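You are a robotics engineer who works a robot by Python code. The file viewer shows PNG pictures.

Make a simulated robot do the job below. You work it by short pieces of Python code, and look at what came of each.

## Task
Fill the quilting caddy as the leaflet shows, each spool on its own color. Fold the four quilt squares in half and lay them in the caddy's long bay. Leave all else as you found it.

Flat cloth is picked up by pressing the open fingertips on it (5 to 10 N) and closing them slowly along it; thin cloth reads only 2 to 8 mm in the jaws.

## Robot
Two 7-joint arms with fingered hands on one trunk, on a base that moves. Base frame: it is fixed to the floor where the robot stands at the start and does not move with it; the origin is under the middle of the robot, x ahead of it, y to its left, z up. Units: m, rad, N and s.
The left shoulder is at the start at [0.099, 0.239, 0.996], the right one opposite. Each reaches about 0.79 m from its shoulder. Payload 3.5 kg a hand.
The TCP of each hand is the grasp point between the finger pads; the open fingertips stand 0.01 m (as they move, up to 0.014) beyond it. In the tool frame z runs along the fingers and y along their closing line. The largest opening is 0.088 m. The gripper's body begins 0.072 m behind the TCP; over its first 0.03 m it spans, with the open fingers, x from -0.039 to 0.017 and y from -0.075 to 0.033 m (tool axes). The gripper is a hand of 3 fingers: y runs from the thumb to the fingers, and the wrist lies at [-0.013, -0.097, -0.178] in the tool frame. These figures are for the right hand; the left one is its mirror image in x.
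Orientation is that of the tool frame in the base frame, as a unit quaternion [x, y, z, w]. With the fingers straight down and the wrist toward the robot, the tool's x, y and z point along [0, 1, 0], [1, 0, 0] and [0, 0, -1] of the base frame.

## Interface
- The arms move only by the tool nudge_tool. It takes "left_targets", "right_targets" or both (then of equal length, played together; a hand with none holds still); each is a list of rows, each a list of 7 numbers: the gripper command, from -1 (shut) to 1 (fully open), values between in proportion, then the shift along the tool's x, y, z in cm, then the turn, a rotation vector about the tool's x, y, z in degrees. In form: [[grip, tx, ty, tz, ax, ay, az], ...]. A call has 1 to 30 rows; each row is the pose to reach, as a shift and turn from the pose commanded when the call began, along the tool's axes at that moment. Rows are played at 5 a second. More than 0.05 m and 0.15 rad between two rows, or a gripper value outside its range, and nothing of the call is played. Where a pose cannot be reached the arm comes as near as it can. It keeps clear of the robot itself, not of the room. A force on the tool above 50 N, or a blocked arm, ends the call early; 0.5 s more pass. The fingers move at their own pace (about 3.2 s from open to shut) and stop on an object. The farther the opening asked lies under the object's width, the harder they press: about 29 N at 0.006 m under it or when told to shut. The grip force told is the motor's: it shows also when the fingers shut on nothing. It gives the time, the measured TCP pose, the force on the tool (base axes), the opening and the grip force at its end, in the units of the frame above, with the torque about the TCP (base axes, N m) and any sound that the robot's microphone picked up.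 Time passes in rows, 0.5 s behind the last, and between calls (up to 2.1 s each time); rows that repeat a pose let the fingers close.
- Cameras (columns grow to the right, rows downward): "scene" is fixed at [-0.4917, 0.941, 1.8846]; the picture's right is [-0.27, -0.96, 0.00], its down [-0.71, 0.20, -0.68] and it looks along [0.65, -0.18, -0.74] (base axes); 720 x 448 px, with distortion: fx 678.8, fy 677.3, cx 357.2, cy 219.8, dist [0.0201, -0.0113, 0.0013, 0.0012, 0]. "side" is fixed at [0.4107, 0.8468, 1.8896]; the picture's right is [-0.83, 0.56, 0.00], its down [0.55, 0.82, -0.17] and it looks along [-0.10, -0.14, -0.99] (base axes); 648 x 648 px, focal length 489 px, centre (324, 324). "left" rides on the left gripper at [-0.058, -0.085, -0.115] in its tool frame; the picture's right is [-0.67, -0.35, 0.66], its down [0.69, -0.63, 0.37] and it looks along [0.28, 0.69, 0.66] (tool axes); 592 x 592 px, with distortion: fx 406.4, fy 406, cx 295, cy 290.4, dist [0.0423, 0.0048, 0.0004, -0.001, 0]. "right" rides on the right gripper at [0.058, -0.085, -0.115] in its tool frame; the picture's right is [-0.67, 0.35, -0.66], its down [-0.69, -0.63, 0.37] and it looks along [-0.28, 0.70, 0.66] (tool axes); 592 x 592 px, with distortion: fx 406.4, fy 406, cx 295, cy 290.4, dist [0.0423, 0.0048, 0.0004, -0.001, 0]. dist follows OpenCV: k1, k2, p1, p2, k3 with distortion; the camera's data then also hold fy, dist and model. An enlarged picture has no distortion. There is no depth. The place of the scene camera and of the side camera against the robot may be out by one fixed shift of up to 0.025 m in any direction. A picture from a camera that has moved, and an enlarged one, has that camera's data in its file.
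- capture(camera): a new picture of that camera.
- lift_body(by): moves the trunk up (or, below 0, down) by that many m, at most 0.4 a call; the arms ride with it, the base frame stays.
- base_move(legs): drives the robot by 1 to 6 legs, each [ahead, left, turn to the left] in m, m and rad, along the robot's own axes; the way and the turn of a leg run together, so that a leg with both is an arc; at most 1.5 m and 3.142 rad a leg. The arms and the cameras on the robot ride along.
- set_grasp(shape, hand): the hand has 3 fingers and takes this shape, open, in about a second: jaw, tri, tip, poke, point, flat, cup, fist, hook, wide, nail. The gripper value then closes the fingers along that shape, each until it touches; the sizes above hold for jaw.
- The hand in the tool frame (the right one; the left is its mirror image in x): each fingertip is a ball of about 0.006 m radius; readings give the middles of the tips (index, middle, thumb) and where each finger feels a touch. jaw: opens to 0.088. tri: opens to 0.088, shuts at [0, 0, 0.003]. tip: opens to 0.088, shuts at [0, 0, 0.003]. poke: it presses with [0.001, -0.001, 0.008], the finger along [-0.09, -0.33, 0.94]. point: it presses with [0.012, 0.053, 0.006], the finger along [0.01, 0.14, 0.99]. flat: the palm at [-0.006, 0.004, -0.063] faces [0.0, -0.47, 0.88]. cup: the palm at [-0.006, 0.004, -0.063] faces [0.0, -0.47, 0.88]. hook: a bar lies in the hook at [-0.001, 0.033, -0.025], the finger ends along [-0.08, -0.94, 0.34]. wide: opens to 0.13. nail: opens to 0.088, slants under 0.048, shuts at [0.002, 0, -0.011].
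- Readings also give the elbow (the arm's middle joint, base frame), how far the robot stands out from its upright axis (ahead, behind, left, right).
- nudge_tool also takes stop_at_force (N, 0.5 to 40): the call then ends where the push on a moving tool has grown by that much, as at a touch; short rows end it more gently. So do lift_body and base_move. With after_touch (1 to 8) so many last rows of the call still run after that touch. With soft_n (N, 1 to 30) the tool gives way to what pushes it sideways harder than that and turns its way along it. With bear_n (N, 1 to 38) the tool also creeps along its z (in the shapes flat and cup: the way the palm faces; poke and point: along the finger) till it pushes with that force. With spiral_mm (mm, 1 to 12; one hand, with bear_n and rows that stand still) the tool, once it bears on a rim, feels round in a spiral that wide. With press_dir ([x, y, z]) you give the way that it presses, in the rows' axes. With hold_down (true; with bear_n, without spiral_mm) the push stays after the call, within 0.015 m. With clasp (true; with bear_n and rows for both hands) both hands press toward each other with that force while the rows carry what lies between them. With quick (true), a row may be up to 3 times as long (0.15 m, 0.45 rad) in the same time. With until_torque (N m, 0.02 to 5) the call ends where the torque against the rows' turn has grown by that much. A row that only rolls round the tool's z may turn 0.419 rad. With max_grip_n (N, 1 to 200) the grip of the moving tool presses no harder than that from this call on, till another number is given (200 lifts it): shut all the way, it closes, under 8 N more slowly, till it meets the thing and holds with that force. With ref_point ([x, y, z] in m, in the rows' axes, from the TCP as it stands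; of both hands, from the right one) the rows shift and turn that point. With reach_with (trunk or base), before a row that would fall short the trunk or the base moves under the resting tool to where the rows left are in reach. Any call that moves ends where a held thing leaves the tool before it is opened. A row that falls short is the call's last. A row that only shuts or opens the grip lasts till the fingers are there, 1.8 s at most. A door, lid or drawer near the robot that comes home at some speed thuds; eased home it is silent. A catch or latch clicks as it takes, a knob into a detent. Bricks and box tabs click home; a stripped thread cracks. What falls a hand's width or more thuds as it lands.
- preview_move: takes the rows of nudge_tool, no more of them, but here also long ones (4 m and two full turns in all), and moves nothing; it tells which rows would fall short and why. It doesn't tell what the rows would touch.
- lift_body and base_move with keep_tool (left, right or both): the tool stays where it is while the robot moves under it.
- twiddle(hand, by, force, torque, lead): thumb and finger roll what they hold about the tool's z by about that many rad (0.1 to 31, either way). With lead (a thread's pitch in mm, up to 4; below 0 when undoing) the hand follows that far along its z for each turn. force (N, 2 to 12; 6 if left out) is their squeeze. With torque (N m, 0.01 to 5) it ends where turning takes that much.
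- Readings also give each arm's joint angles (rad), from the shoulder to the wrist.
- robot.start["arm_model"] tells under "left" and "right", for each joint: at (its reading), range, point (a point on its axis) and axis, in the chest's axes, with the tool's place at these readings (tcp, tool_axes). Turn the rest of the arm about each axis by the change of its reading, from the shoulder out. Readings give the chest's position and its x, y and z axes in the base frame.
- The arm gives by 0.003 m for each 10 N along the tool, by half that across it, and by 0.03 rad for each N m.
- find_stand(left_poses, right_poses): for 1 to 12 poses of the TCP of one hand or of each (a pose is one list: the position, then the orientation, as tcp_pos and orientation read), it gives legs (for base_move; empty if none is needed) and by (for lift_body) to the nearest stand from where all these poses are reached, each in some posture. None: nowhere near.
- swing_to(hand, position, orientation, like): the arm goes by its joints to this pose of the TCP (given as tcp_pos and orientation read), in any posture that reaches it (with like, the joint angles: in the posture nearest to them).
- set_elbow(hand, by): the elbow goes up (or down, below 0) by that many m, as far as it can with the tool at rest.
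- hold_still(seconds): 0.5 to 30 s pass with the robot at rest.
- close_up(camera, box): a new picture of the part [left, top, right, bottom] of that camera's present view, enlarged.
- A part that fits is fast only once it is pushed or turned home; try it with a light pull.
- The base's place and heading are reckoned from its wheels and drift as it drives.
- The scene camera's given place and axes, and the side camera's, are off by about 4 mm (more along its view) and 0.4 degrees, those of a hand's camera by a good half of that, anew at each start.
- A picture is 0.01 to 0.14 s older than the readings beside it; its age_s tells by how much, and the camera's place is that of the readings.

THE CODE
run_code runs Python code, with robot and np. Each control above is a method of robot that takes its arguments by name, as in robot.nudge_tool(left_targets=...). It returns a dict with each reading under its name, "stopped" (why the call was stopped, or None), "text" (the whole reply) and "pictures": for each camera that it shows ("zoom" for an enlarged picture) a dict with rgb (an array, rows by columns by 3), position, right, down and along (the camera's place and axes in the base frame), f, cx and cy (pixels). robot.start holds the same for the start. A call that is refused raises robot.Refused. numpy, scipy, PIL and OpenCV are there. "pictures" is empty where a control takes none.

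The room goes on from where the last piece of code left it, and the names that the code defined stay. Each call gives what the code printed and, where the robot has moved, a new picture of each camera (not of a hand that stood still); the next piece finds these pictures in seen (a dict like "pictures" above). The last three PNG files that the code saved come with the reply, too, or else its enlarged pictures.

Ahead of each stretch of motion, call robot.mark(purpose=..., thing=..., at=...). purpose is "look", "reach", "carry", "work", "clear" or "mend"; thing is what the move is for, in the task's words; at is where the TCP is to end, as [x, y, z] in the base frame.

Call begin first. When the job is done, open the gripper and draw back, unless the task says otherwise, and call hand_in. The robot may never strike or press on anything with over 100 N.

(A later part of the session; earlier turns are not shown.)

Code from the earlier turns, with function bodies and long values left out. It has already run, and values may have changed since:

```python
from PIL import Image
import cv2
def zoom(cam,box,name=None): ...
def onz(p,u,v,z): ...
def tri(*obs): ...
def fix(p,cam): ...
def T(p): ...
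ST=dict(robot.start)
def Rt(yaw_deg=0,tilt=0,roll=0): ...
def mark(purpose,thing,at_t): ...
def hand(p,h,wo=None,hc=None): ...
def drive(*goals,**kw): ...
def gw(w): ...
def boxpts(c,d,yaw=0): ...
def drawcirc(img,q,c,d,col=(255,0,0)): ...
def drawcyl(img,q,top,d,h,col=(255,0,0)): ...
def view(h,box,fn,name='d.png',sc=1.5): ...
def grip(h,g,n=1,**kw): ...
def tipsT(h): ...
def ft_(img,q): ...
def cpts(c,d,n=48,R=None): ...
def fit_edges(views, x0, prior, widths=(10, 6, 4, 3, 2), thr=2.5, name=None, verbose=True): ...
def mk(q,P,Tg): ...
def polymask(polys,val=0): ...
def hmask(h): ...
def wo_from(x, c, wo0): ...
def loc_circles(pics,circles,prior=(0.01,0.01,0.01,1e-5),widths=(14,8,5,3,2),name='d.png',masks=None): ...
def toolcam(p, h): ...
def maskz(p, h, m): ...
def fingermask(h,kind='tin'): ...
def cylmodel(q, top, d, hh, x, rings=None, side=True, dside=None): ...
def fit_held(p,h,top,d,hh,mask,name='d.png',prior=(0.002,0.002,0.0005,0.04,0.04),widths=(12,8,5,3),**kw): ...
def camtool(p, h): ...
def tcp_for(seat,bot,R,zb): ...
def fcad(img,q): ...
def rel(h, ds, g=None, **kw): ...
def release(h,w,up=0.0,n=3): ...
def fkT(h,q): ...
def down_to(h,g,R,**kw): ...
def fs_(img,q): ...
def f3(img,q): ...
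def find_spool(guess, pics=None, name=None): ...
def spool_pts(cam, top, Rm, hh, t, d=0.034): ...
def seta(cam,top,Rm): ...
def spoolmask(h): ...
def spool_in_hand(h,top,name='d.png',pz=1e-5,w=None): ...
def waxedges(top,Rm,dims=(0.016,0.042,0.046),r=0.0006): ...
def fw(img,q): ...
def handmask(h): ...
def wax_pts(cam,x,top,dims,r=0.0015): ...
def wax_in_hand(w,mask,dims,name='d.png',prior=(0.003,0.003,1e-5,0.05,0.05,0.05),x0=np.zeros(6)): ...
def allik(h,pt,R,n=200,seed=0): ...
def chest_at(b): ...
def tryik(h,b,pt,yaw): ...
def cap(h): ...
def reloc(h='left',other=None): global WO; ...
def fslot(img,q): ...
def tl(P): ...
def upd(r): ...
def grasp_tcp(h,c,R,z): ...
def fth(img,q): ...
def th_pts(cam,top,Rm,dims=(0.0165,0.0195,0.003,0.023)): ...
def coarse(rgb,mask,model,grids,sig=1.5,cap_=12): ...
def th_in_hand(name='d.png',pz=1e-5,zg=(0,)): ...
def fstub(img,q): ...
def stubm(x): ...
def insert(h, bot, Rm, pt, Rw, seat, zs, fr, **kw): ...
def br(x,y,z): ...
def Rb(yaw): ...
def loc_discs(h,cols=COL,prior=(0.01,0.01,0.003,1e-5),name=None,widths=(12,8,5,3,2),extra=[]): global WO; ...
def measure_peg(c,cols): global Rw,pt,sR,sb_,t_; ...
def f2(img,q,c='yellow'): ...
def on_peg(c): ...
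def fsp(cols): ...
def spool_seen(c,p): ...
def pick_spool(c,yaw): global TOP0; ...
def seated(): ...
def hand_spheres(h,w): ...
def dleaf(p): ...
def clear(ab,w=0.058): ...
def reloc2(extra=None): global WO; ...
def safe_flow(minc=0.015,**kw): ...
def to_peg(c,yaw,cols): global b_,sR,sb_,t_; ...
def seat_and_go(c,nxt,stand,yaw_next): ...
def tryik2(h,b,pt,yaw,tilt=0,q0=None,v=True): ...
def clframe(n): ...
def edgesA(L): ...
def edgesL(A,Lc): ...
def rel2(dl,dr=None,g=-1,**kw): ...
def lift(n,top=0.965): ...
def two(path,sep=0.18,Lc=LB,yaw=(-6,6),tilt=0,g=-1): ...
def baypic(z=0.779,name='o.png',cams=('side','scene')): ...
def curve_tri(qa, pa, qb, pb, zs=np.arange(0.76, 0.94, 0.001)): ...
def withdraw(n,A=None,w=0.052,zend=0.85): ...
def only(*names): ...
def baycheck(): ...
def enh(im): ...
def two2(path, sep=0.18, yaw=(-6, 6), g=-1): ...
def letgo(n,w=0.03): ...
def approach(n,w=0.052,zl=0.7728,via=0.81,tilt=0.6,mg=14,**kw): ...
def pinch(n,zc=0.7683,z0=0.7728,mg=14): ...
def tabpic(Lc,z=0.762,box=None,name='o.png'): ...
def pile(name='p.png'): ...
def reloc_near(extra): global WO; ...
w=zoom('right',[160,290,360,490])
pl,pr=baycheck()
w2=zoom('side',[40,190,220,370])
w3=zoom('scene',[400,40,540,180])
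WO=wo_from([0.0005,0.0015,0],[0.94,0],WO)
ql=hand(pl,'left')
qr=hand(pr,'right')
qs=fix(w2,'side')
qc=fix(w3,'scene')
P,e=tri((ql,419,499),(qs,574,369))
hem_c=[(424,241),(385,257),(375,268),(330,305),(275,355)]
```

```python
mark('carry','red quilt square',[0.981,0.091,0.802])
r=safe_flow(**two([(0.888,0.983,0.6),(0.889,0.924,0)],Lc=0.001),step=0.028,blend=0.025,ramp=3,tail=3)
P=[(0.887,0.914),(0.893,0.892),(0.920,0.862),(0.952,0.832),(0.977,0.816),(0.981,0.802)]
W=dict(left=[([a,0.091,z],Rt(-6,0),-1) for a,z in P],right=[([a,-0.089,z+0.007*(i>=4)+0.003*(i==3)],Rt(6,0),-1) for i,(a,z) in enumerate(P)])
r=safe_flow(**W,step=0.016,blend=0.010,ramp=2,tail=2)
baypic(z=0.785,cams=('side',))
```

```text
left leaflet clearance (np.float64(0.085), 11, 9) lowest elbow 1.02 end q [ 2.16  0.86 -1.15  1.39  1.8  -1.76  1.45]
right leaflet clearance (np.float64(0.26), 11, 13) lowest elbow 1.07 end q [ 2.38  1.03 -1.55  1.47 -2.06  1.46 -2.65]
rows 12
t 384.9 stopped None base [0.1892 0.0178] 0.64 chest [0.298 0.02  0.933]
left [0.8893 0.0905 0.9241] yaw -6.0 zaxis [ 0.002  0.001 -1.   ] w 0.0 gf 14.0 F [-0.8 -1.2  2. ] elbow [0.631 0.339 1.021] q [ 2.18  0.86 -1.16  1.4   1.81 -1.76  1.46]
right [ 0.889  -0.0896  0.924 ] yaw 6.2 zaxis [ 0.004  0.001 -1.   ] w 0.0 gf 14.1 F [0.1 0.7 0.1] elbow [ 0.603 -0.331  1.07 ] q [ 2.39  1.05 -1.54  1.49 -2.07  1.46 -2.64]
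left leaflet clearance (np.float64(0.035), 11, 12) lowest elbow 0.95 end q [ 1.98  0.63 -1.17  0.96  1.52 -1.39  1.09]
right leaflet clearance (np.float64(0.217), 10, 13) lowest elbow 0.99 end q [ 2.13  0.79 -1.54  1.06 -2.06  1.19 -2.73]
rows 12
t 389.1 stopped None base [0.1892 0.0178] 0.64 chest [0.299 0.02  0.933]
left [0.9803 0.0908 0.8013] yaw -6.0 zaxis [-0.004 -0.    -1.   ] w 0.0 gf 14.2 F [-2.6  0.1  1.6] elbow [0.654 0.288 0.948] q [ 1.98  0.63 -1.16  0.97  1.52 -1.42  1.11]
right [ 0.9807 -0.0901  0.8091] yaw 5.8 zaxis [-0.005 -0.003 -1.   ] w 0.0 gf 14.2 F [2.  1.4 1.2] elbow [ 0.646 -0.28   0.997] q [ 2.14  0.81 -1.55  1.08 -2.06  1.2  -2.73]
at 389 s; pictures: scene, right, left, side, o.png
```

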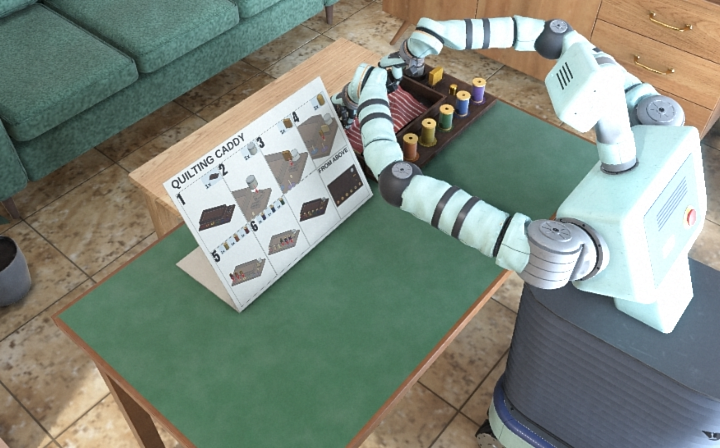

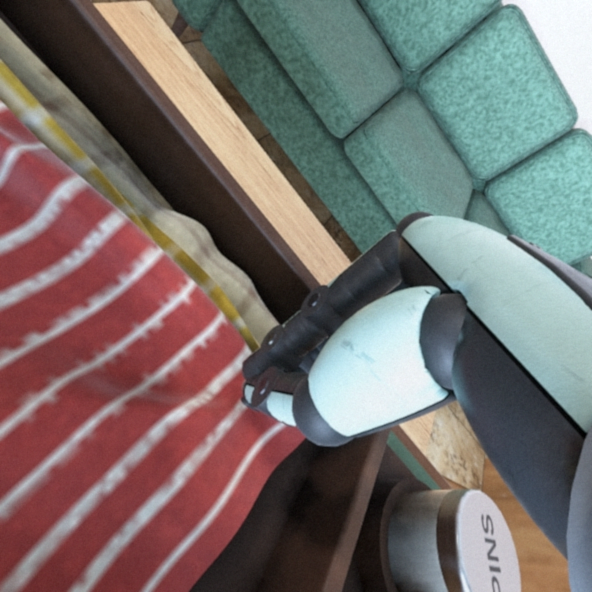

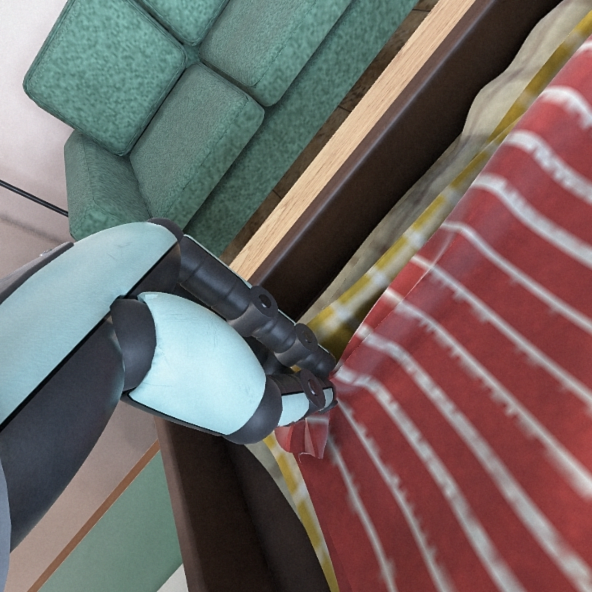

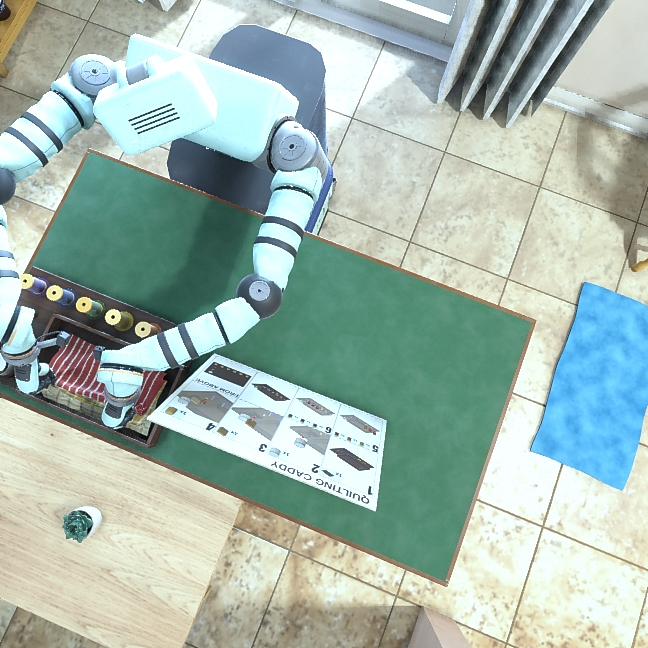

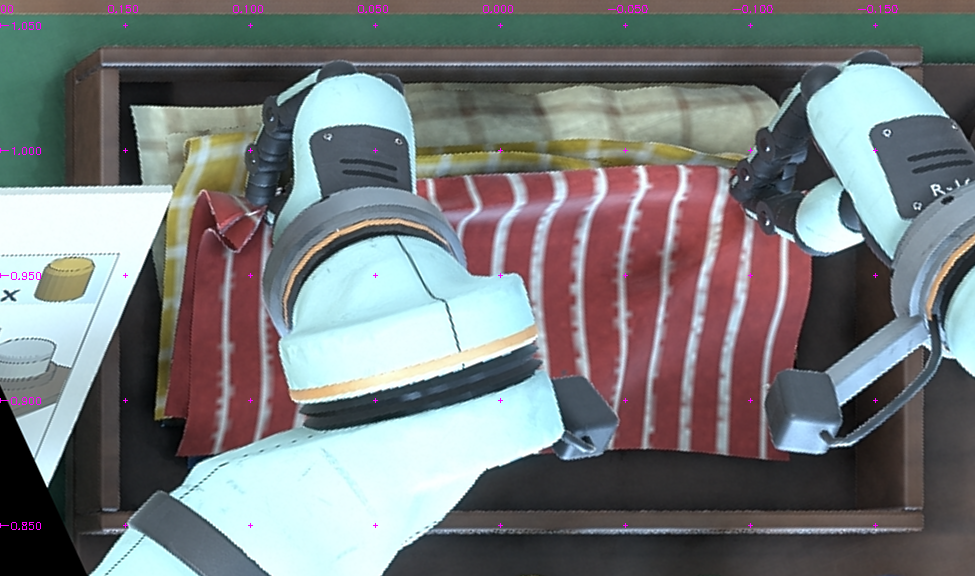

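```python
mark('clear','red quilt square',[0.984,0.091,0.84])
g=gw(0.02)
r=rel2([[0.002,0,0],[0.004,0,0.001],[0.004,0,0.001],[0.004,0,0.001],[0.004,0,0.001],[0.004,0,0.008],[0.003,0,0.022],[0.002,0,0.036]],g=g)
baypic(z=0.785,cams=('side',))
```

```text
t 391.0 stopped None base [0.1892 0.0178] 0.64 chest [0.298 0.02  0.933]
left [0.9819 0.091  0.8377] yaw -5.9 zaxis [-0.004 -0.    -1.   ] w 0.0191 gf 0.1 F [-2.4  0.3  0.8] elbow [0.654 0.28  0.966] q [ 2.04  0.62 -1.13  0.92  1.57 -1.48  1.09]
right [ 0.9822 -0.0902  0.8453] yaw 6.0 zaxis [-0.005 -0.003 -1.   ] w 0.0218 gf 0.0 F [ 2.6  1.9 -0.5] elbow [ 0.644 -0.273  1.014] q [ 2.2   0.8  -1.54  1.02 -2.02  1.26 -2.81]
{'left_fingertips': [[-0.005, 0.0161, 0.0029], [0.0099, 0.016, 0.0028], [0.0, -0.0161, 0.0011]], 'right_fingertips': [[0.0059, 0.016, 0.0027], [-0.0085, 0.0161, 0.0031], [-0.0002, -0.0162, 0.0021]]}
at 391 s; pictures: scene, right, left, side, o.png
```

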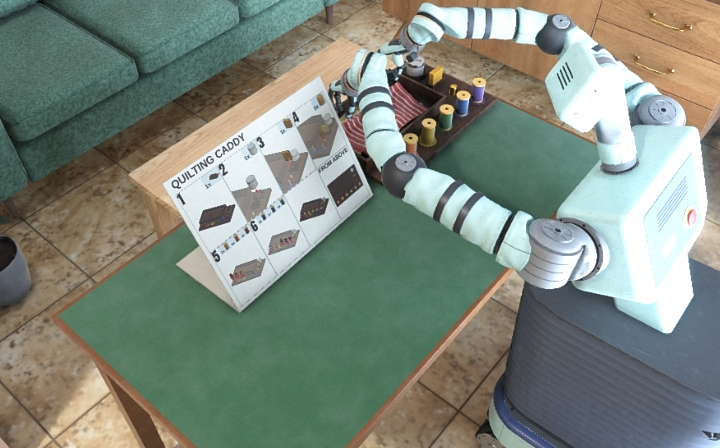

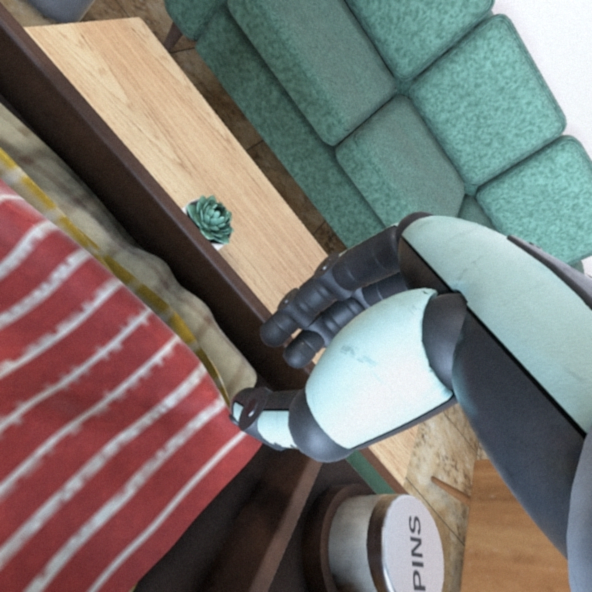

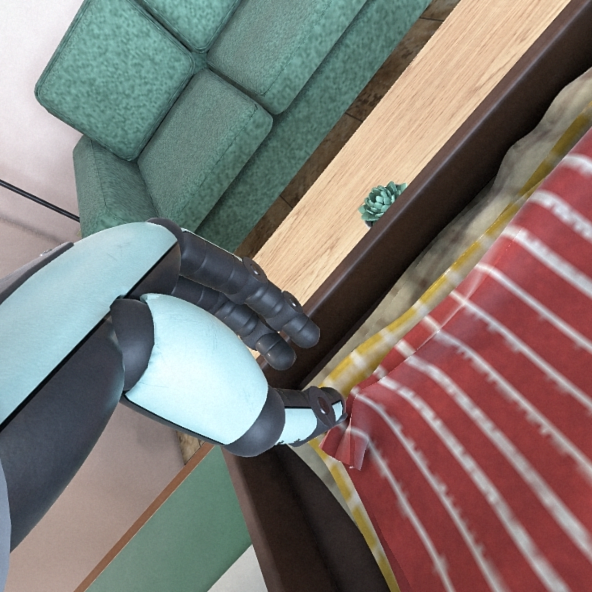

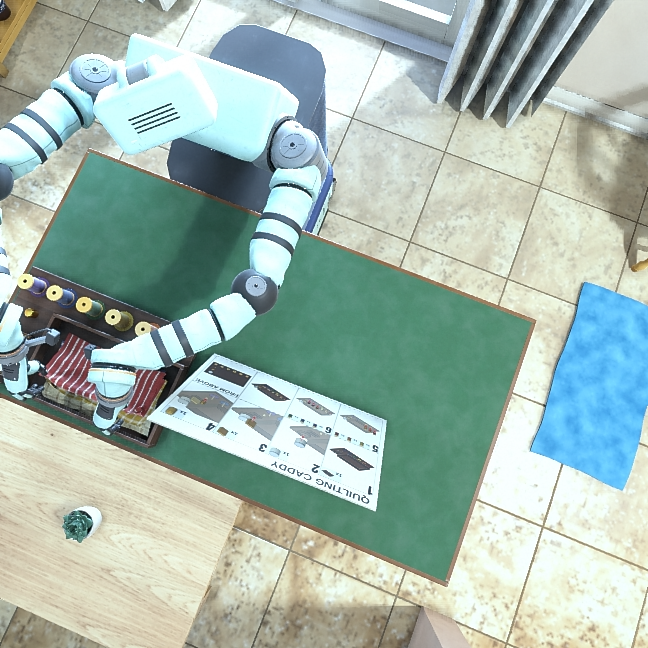

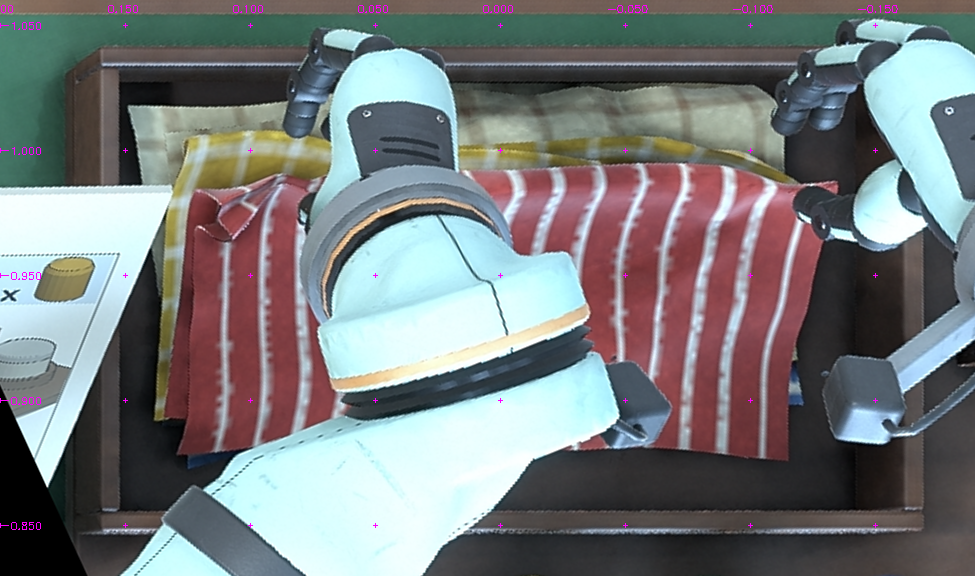

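```python
mark('clear','red quilt square',[0.66,0.15,0.90])
L=[([0.98,0.091,0.895],Rt(-6,0),gw(0.03)),([0.80,0.11,0.90],Rt(-6,0),1),([0.68,0.16,0.90],Rt(-6,0),1)]
R=[([0.98,-0.09,0.895],Rt(6,0),gw(0.03)),([0.80,-0.10,0.90],Rt(6,0),1),([0.68,-0.14,0.90],Rt(4,0),1)]
r=safe_flow(left=L,right=R,step=0.04,blend=0.04)
baypic(z=0.79)
w=zoom('side',[0,250,230,480]);Image.fromarray(w['rgb']).save('s.png')
w=zoom('scene',[320,40,510,200]);Image.fromarray(w['rgb']).save('s2.png')
```

```text
left leaflet clearance (np.float64(0.04), 0, 11) lowest elbow 0.97 end q [ 2.18  1.39 -1.11  2.37  2.07 -1.87  1.99]
right leaflet clearance (np.float64(0.22), 0, 13) lowest elbow 1.01 end q [ 2.52  1.51 -1.51  2.4  -2.13  1.66 -2.24]
rows 12
t 393.9 stopped None base [0.1892 0.0178] 0.64 chest [0.297 0.02  0.934]
left [0.6796 0.1608 0.8991] yaw -6.4 zaxis [ 0.002  0.001 -1.   ] w 0.0807 gf 0.0 F [-2.   1.   0.2] elbow [0.538 0.466 1.045] q [ 2.22  1.4  -1.14  2.37  2.06 -1.84  1.98]
right [ 0.6796 -0.1391  0.8985] yaw 4.0 zaxis [-0.003  0.005 -1.   ] w 0.0877 gf 0.0 F [2.3 1.3 0.6] elbow [ 0.506 -0.437  1.073] q [ 2.49  1.52 -1.48  2.4  -2.13  1.67 -2.25]
at 397 s; pictures: scene, right, left, side, o.png, s.png, s2.png
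```

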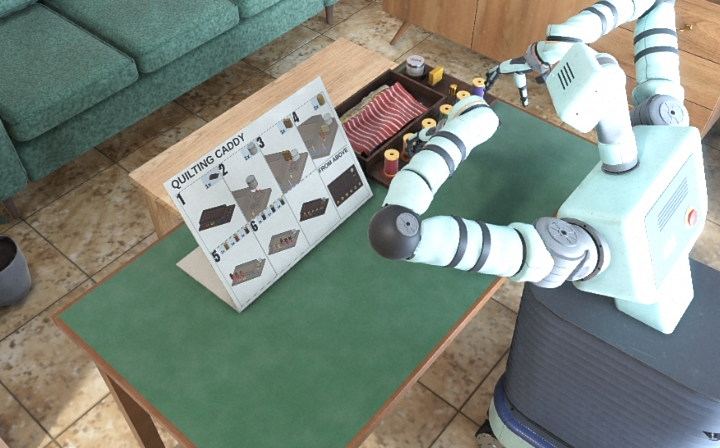

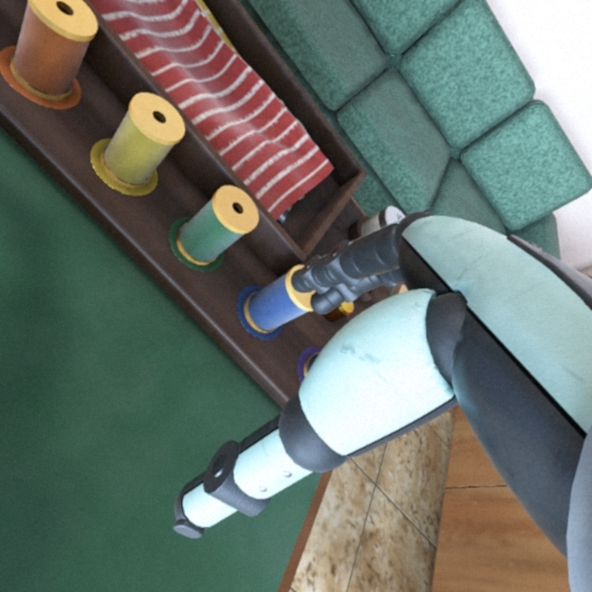

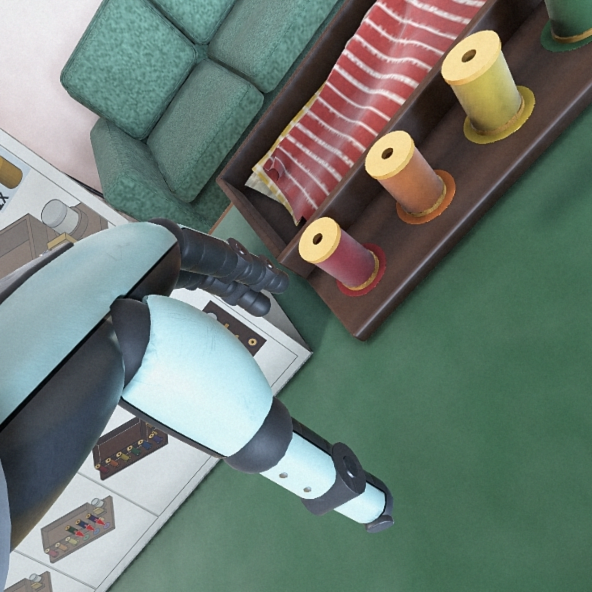

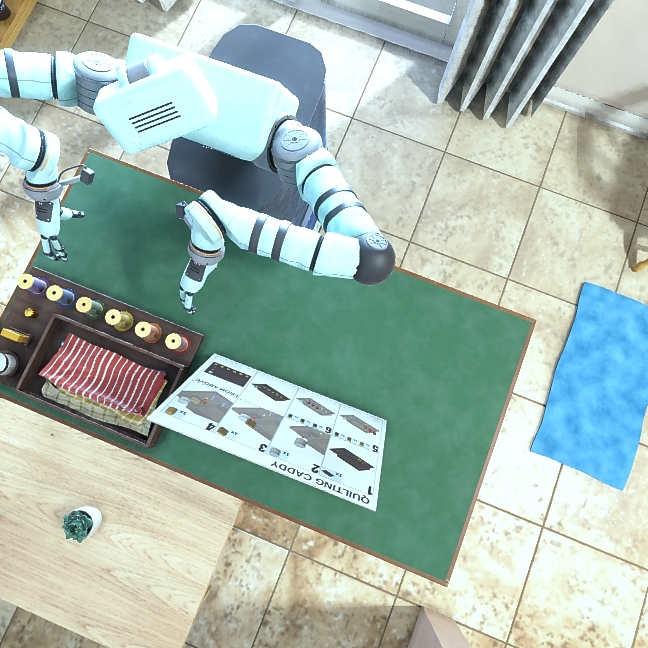

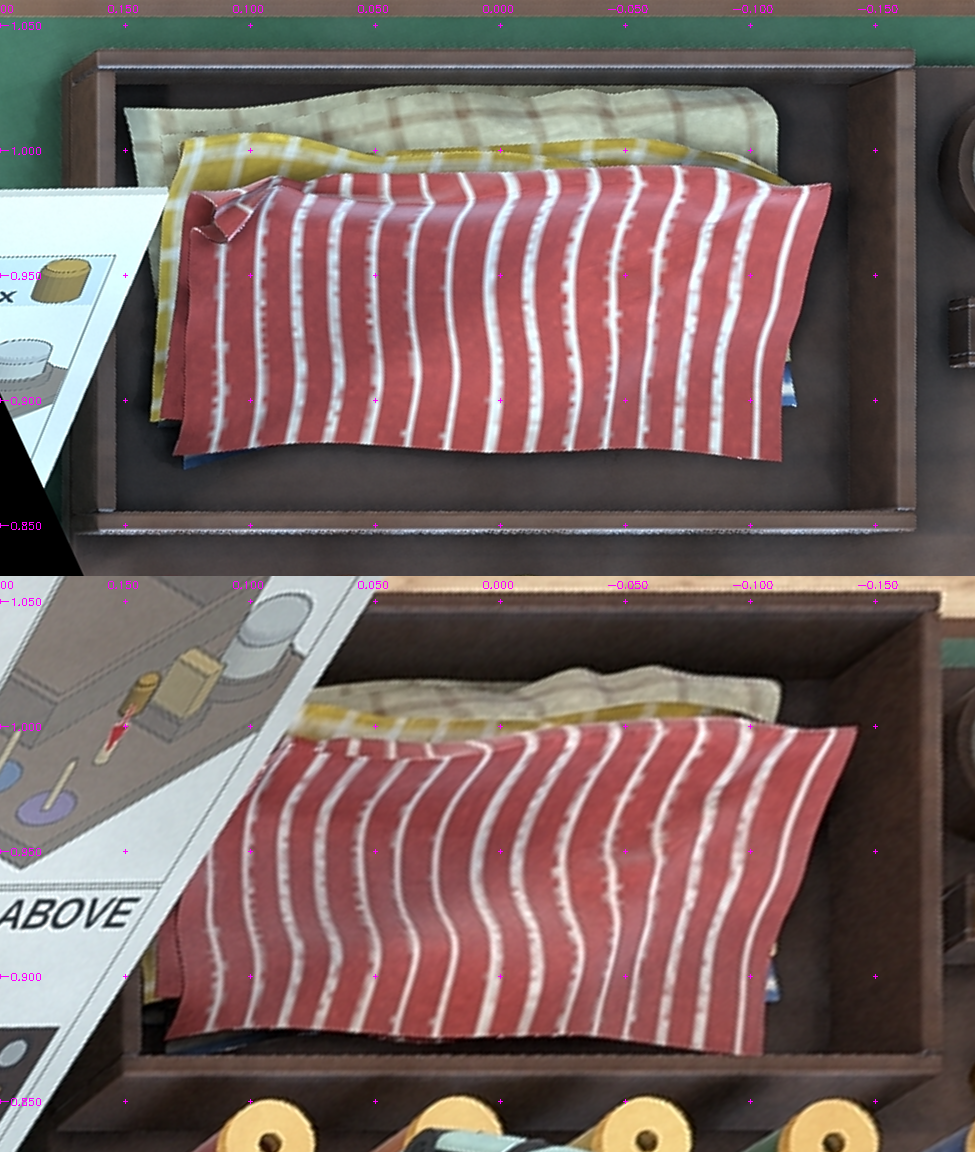

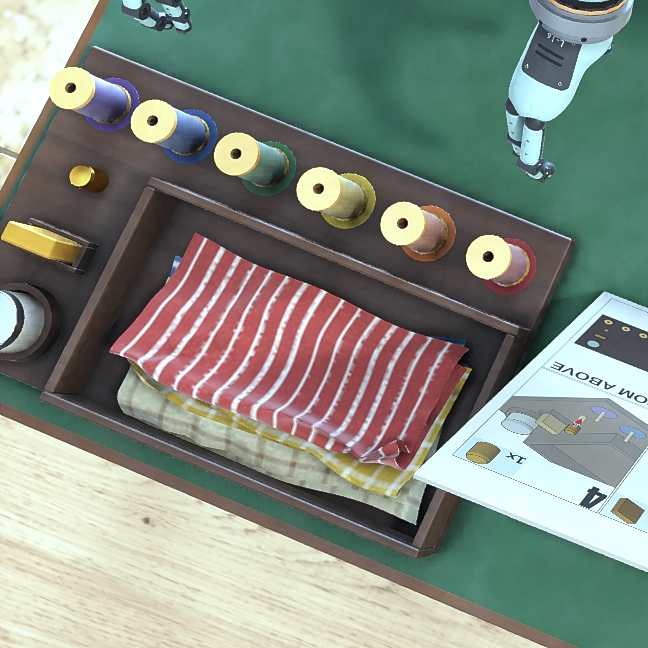

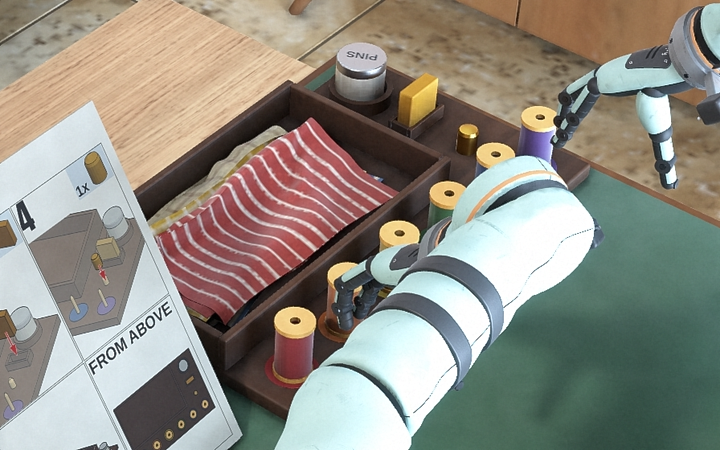

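```python
a=robot.start['pictures']['side']['rgb'];b=robot.capture(camera='side')['pictures']['side']['rgb']
ga=cv2.cvtColor(a,cv2.COLOR_RGB2GRAY);gb=cv2.cvtColor(b,cv2.COLOR_RGB2GRAY)
Image.fromarray(np.hstack([a,np.dstack([ga,gb,gb])])).save('cmp.png')
w=zoom('scene',[155,70,385,320]);Image.fromarray(w['rgb']).save('leaf.png')
pile();print(ST['left_grip_width'],ST['right_grip_width'])
```

```text
A\L    0.120  0.090  0.060  0.030  0.000 -0.030 -0.060 -0.090 -0.120
1.015    .      .      .    0.779    .      .      .      .    0.823
1.000    .      .      .      .      .      .      .      .      .  
0.985    .      .    0.797    .    0.803  0.805  0.805    .    0.809
0.970    .    0.781  0.781  0.781  0.783  0.787  0.791  0.795  0.799
0.955    .    0.781  0.781  0.781  0.781  0.783  0.791  0.793  0.793
0.940    .    0.781  0.781  0.781  0.783  0.785  0.791  0.791  0.791
0.925  0.809  0.807  0.807  0.809  0.811  0.821  0.789  0.785  0.783
0.910  0.833  0.787  0.787  0.787  0.789  0.791  0.785  0.781  0.779
0.895  0.789  0.787  0.785  0.785  0.787  0.789  0.781  0.779  0.779
0.880  0.789  0.785  0.783  0.781  0.785  0.785  0.781  0.779  0.777
0.865    .    0.783    .      .    0.785  0.785    .      .    0.811
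0.0807 0.0877
at 401 s; pictures: cmp.png, leaf.png
```

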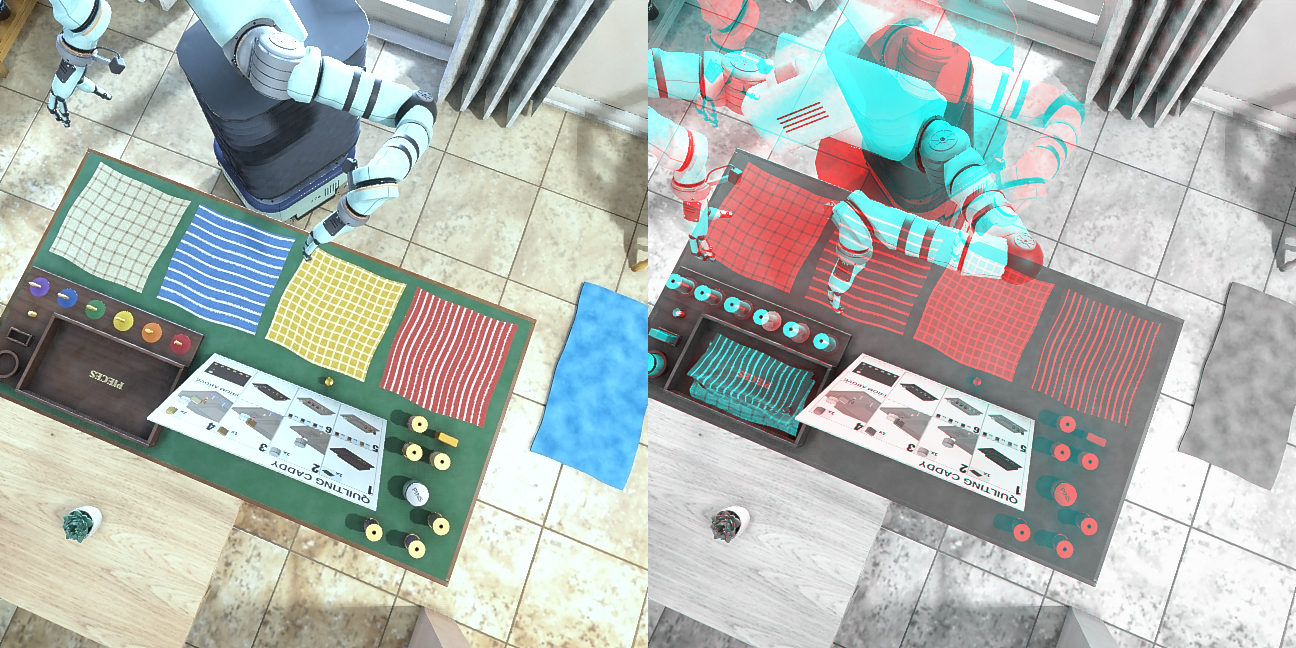

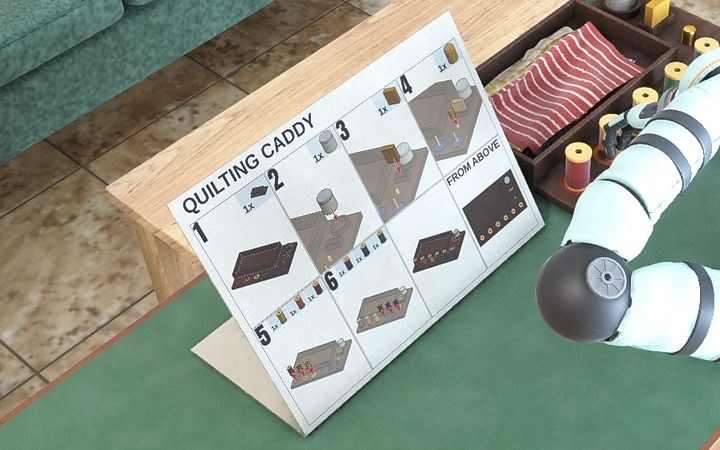

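Request:
hand_in()

```text
Handed in.
```

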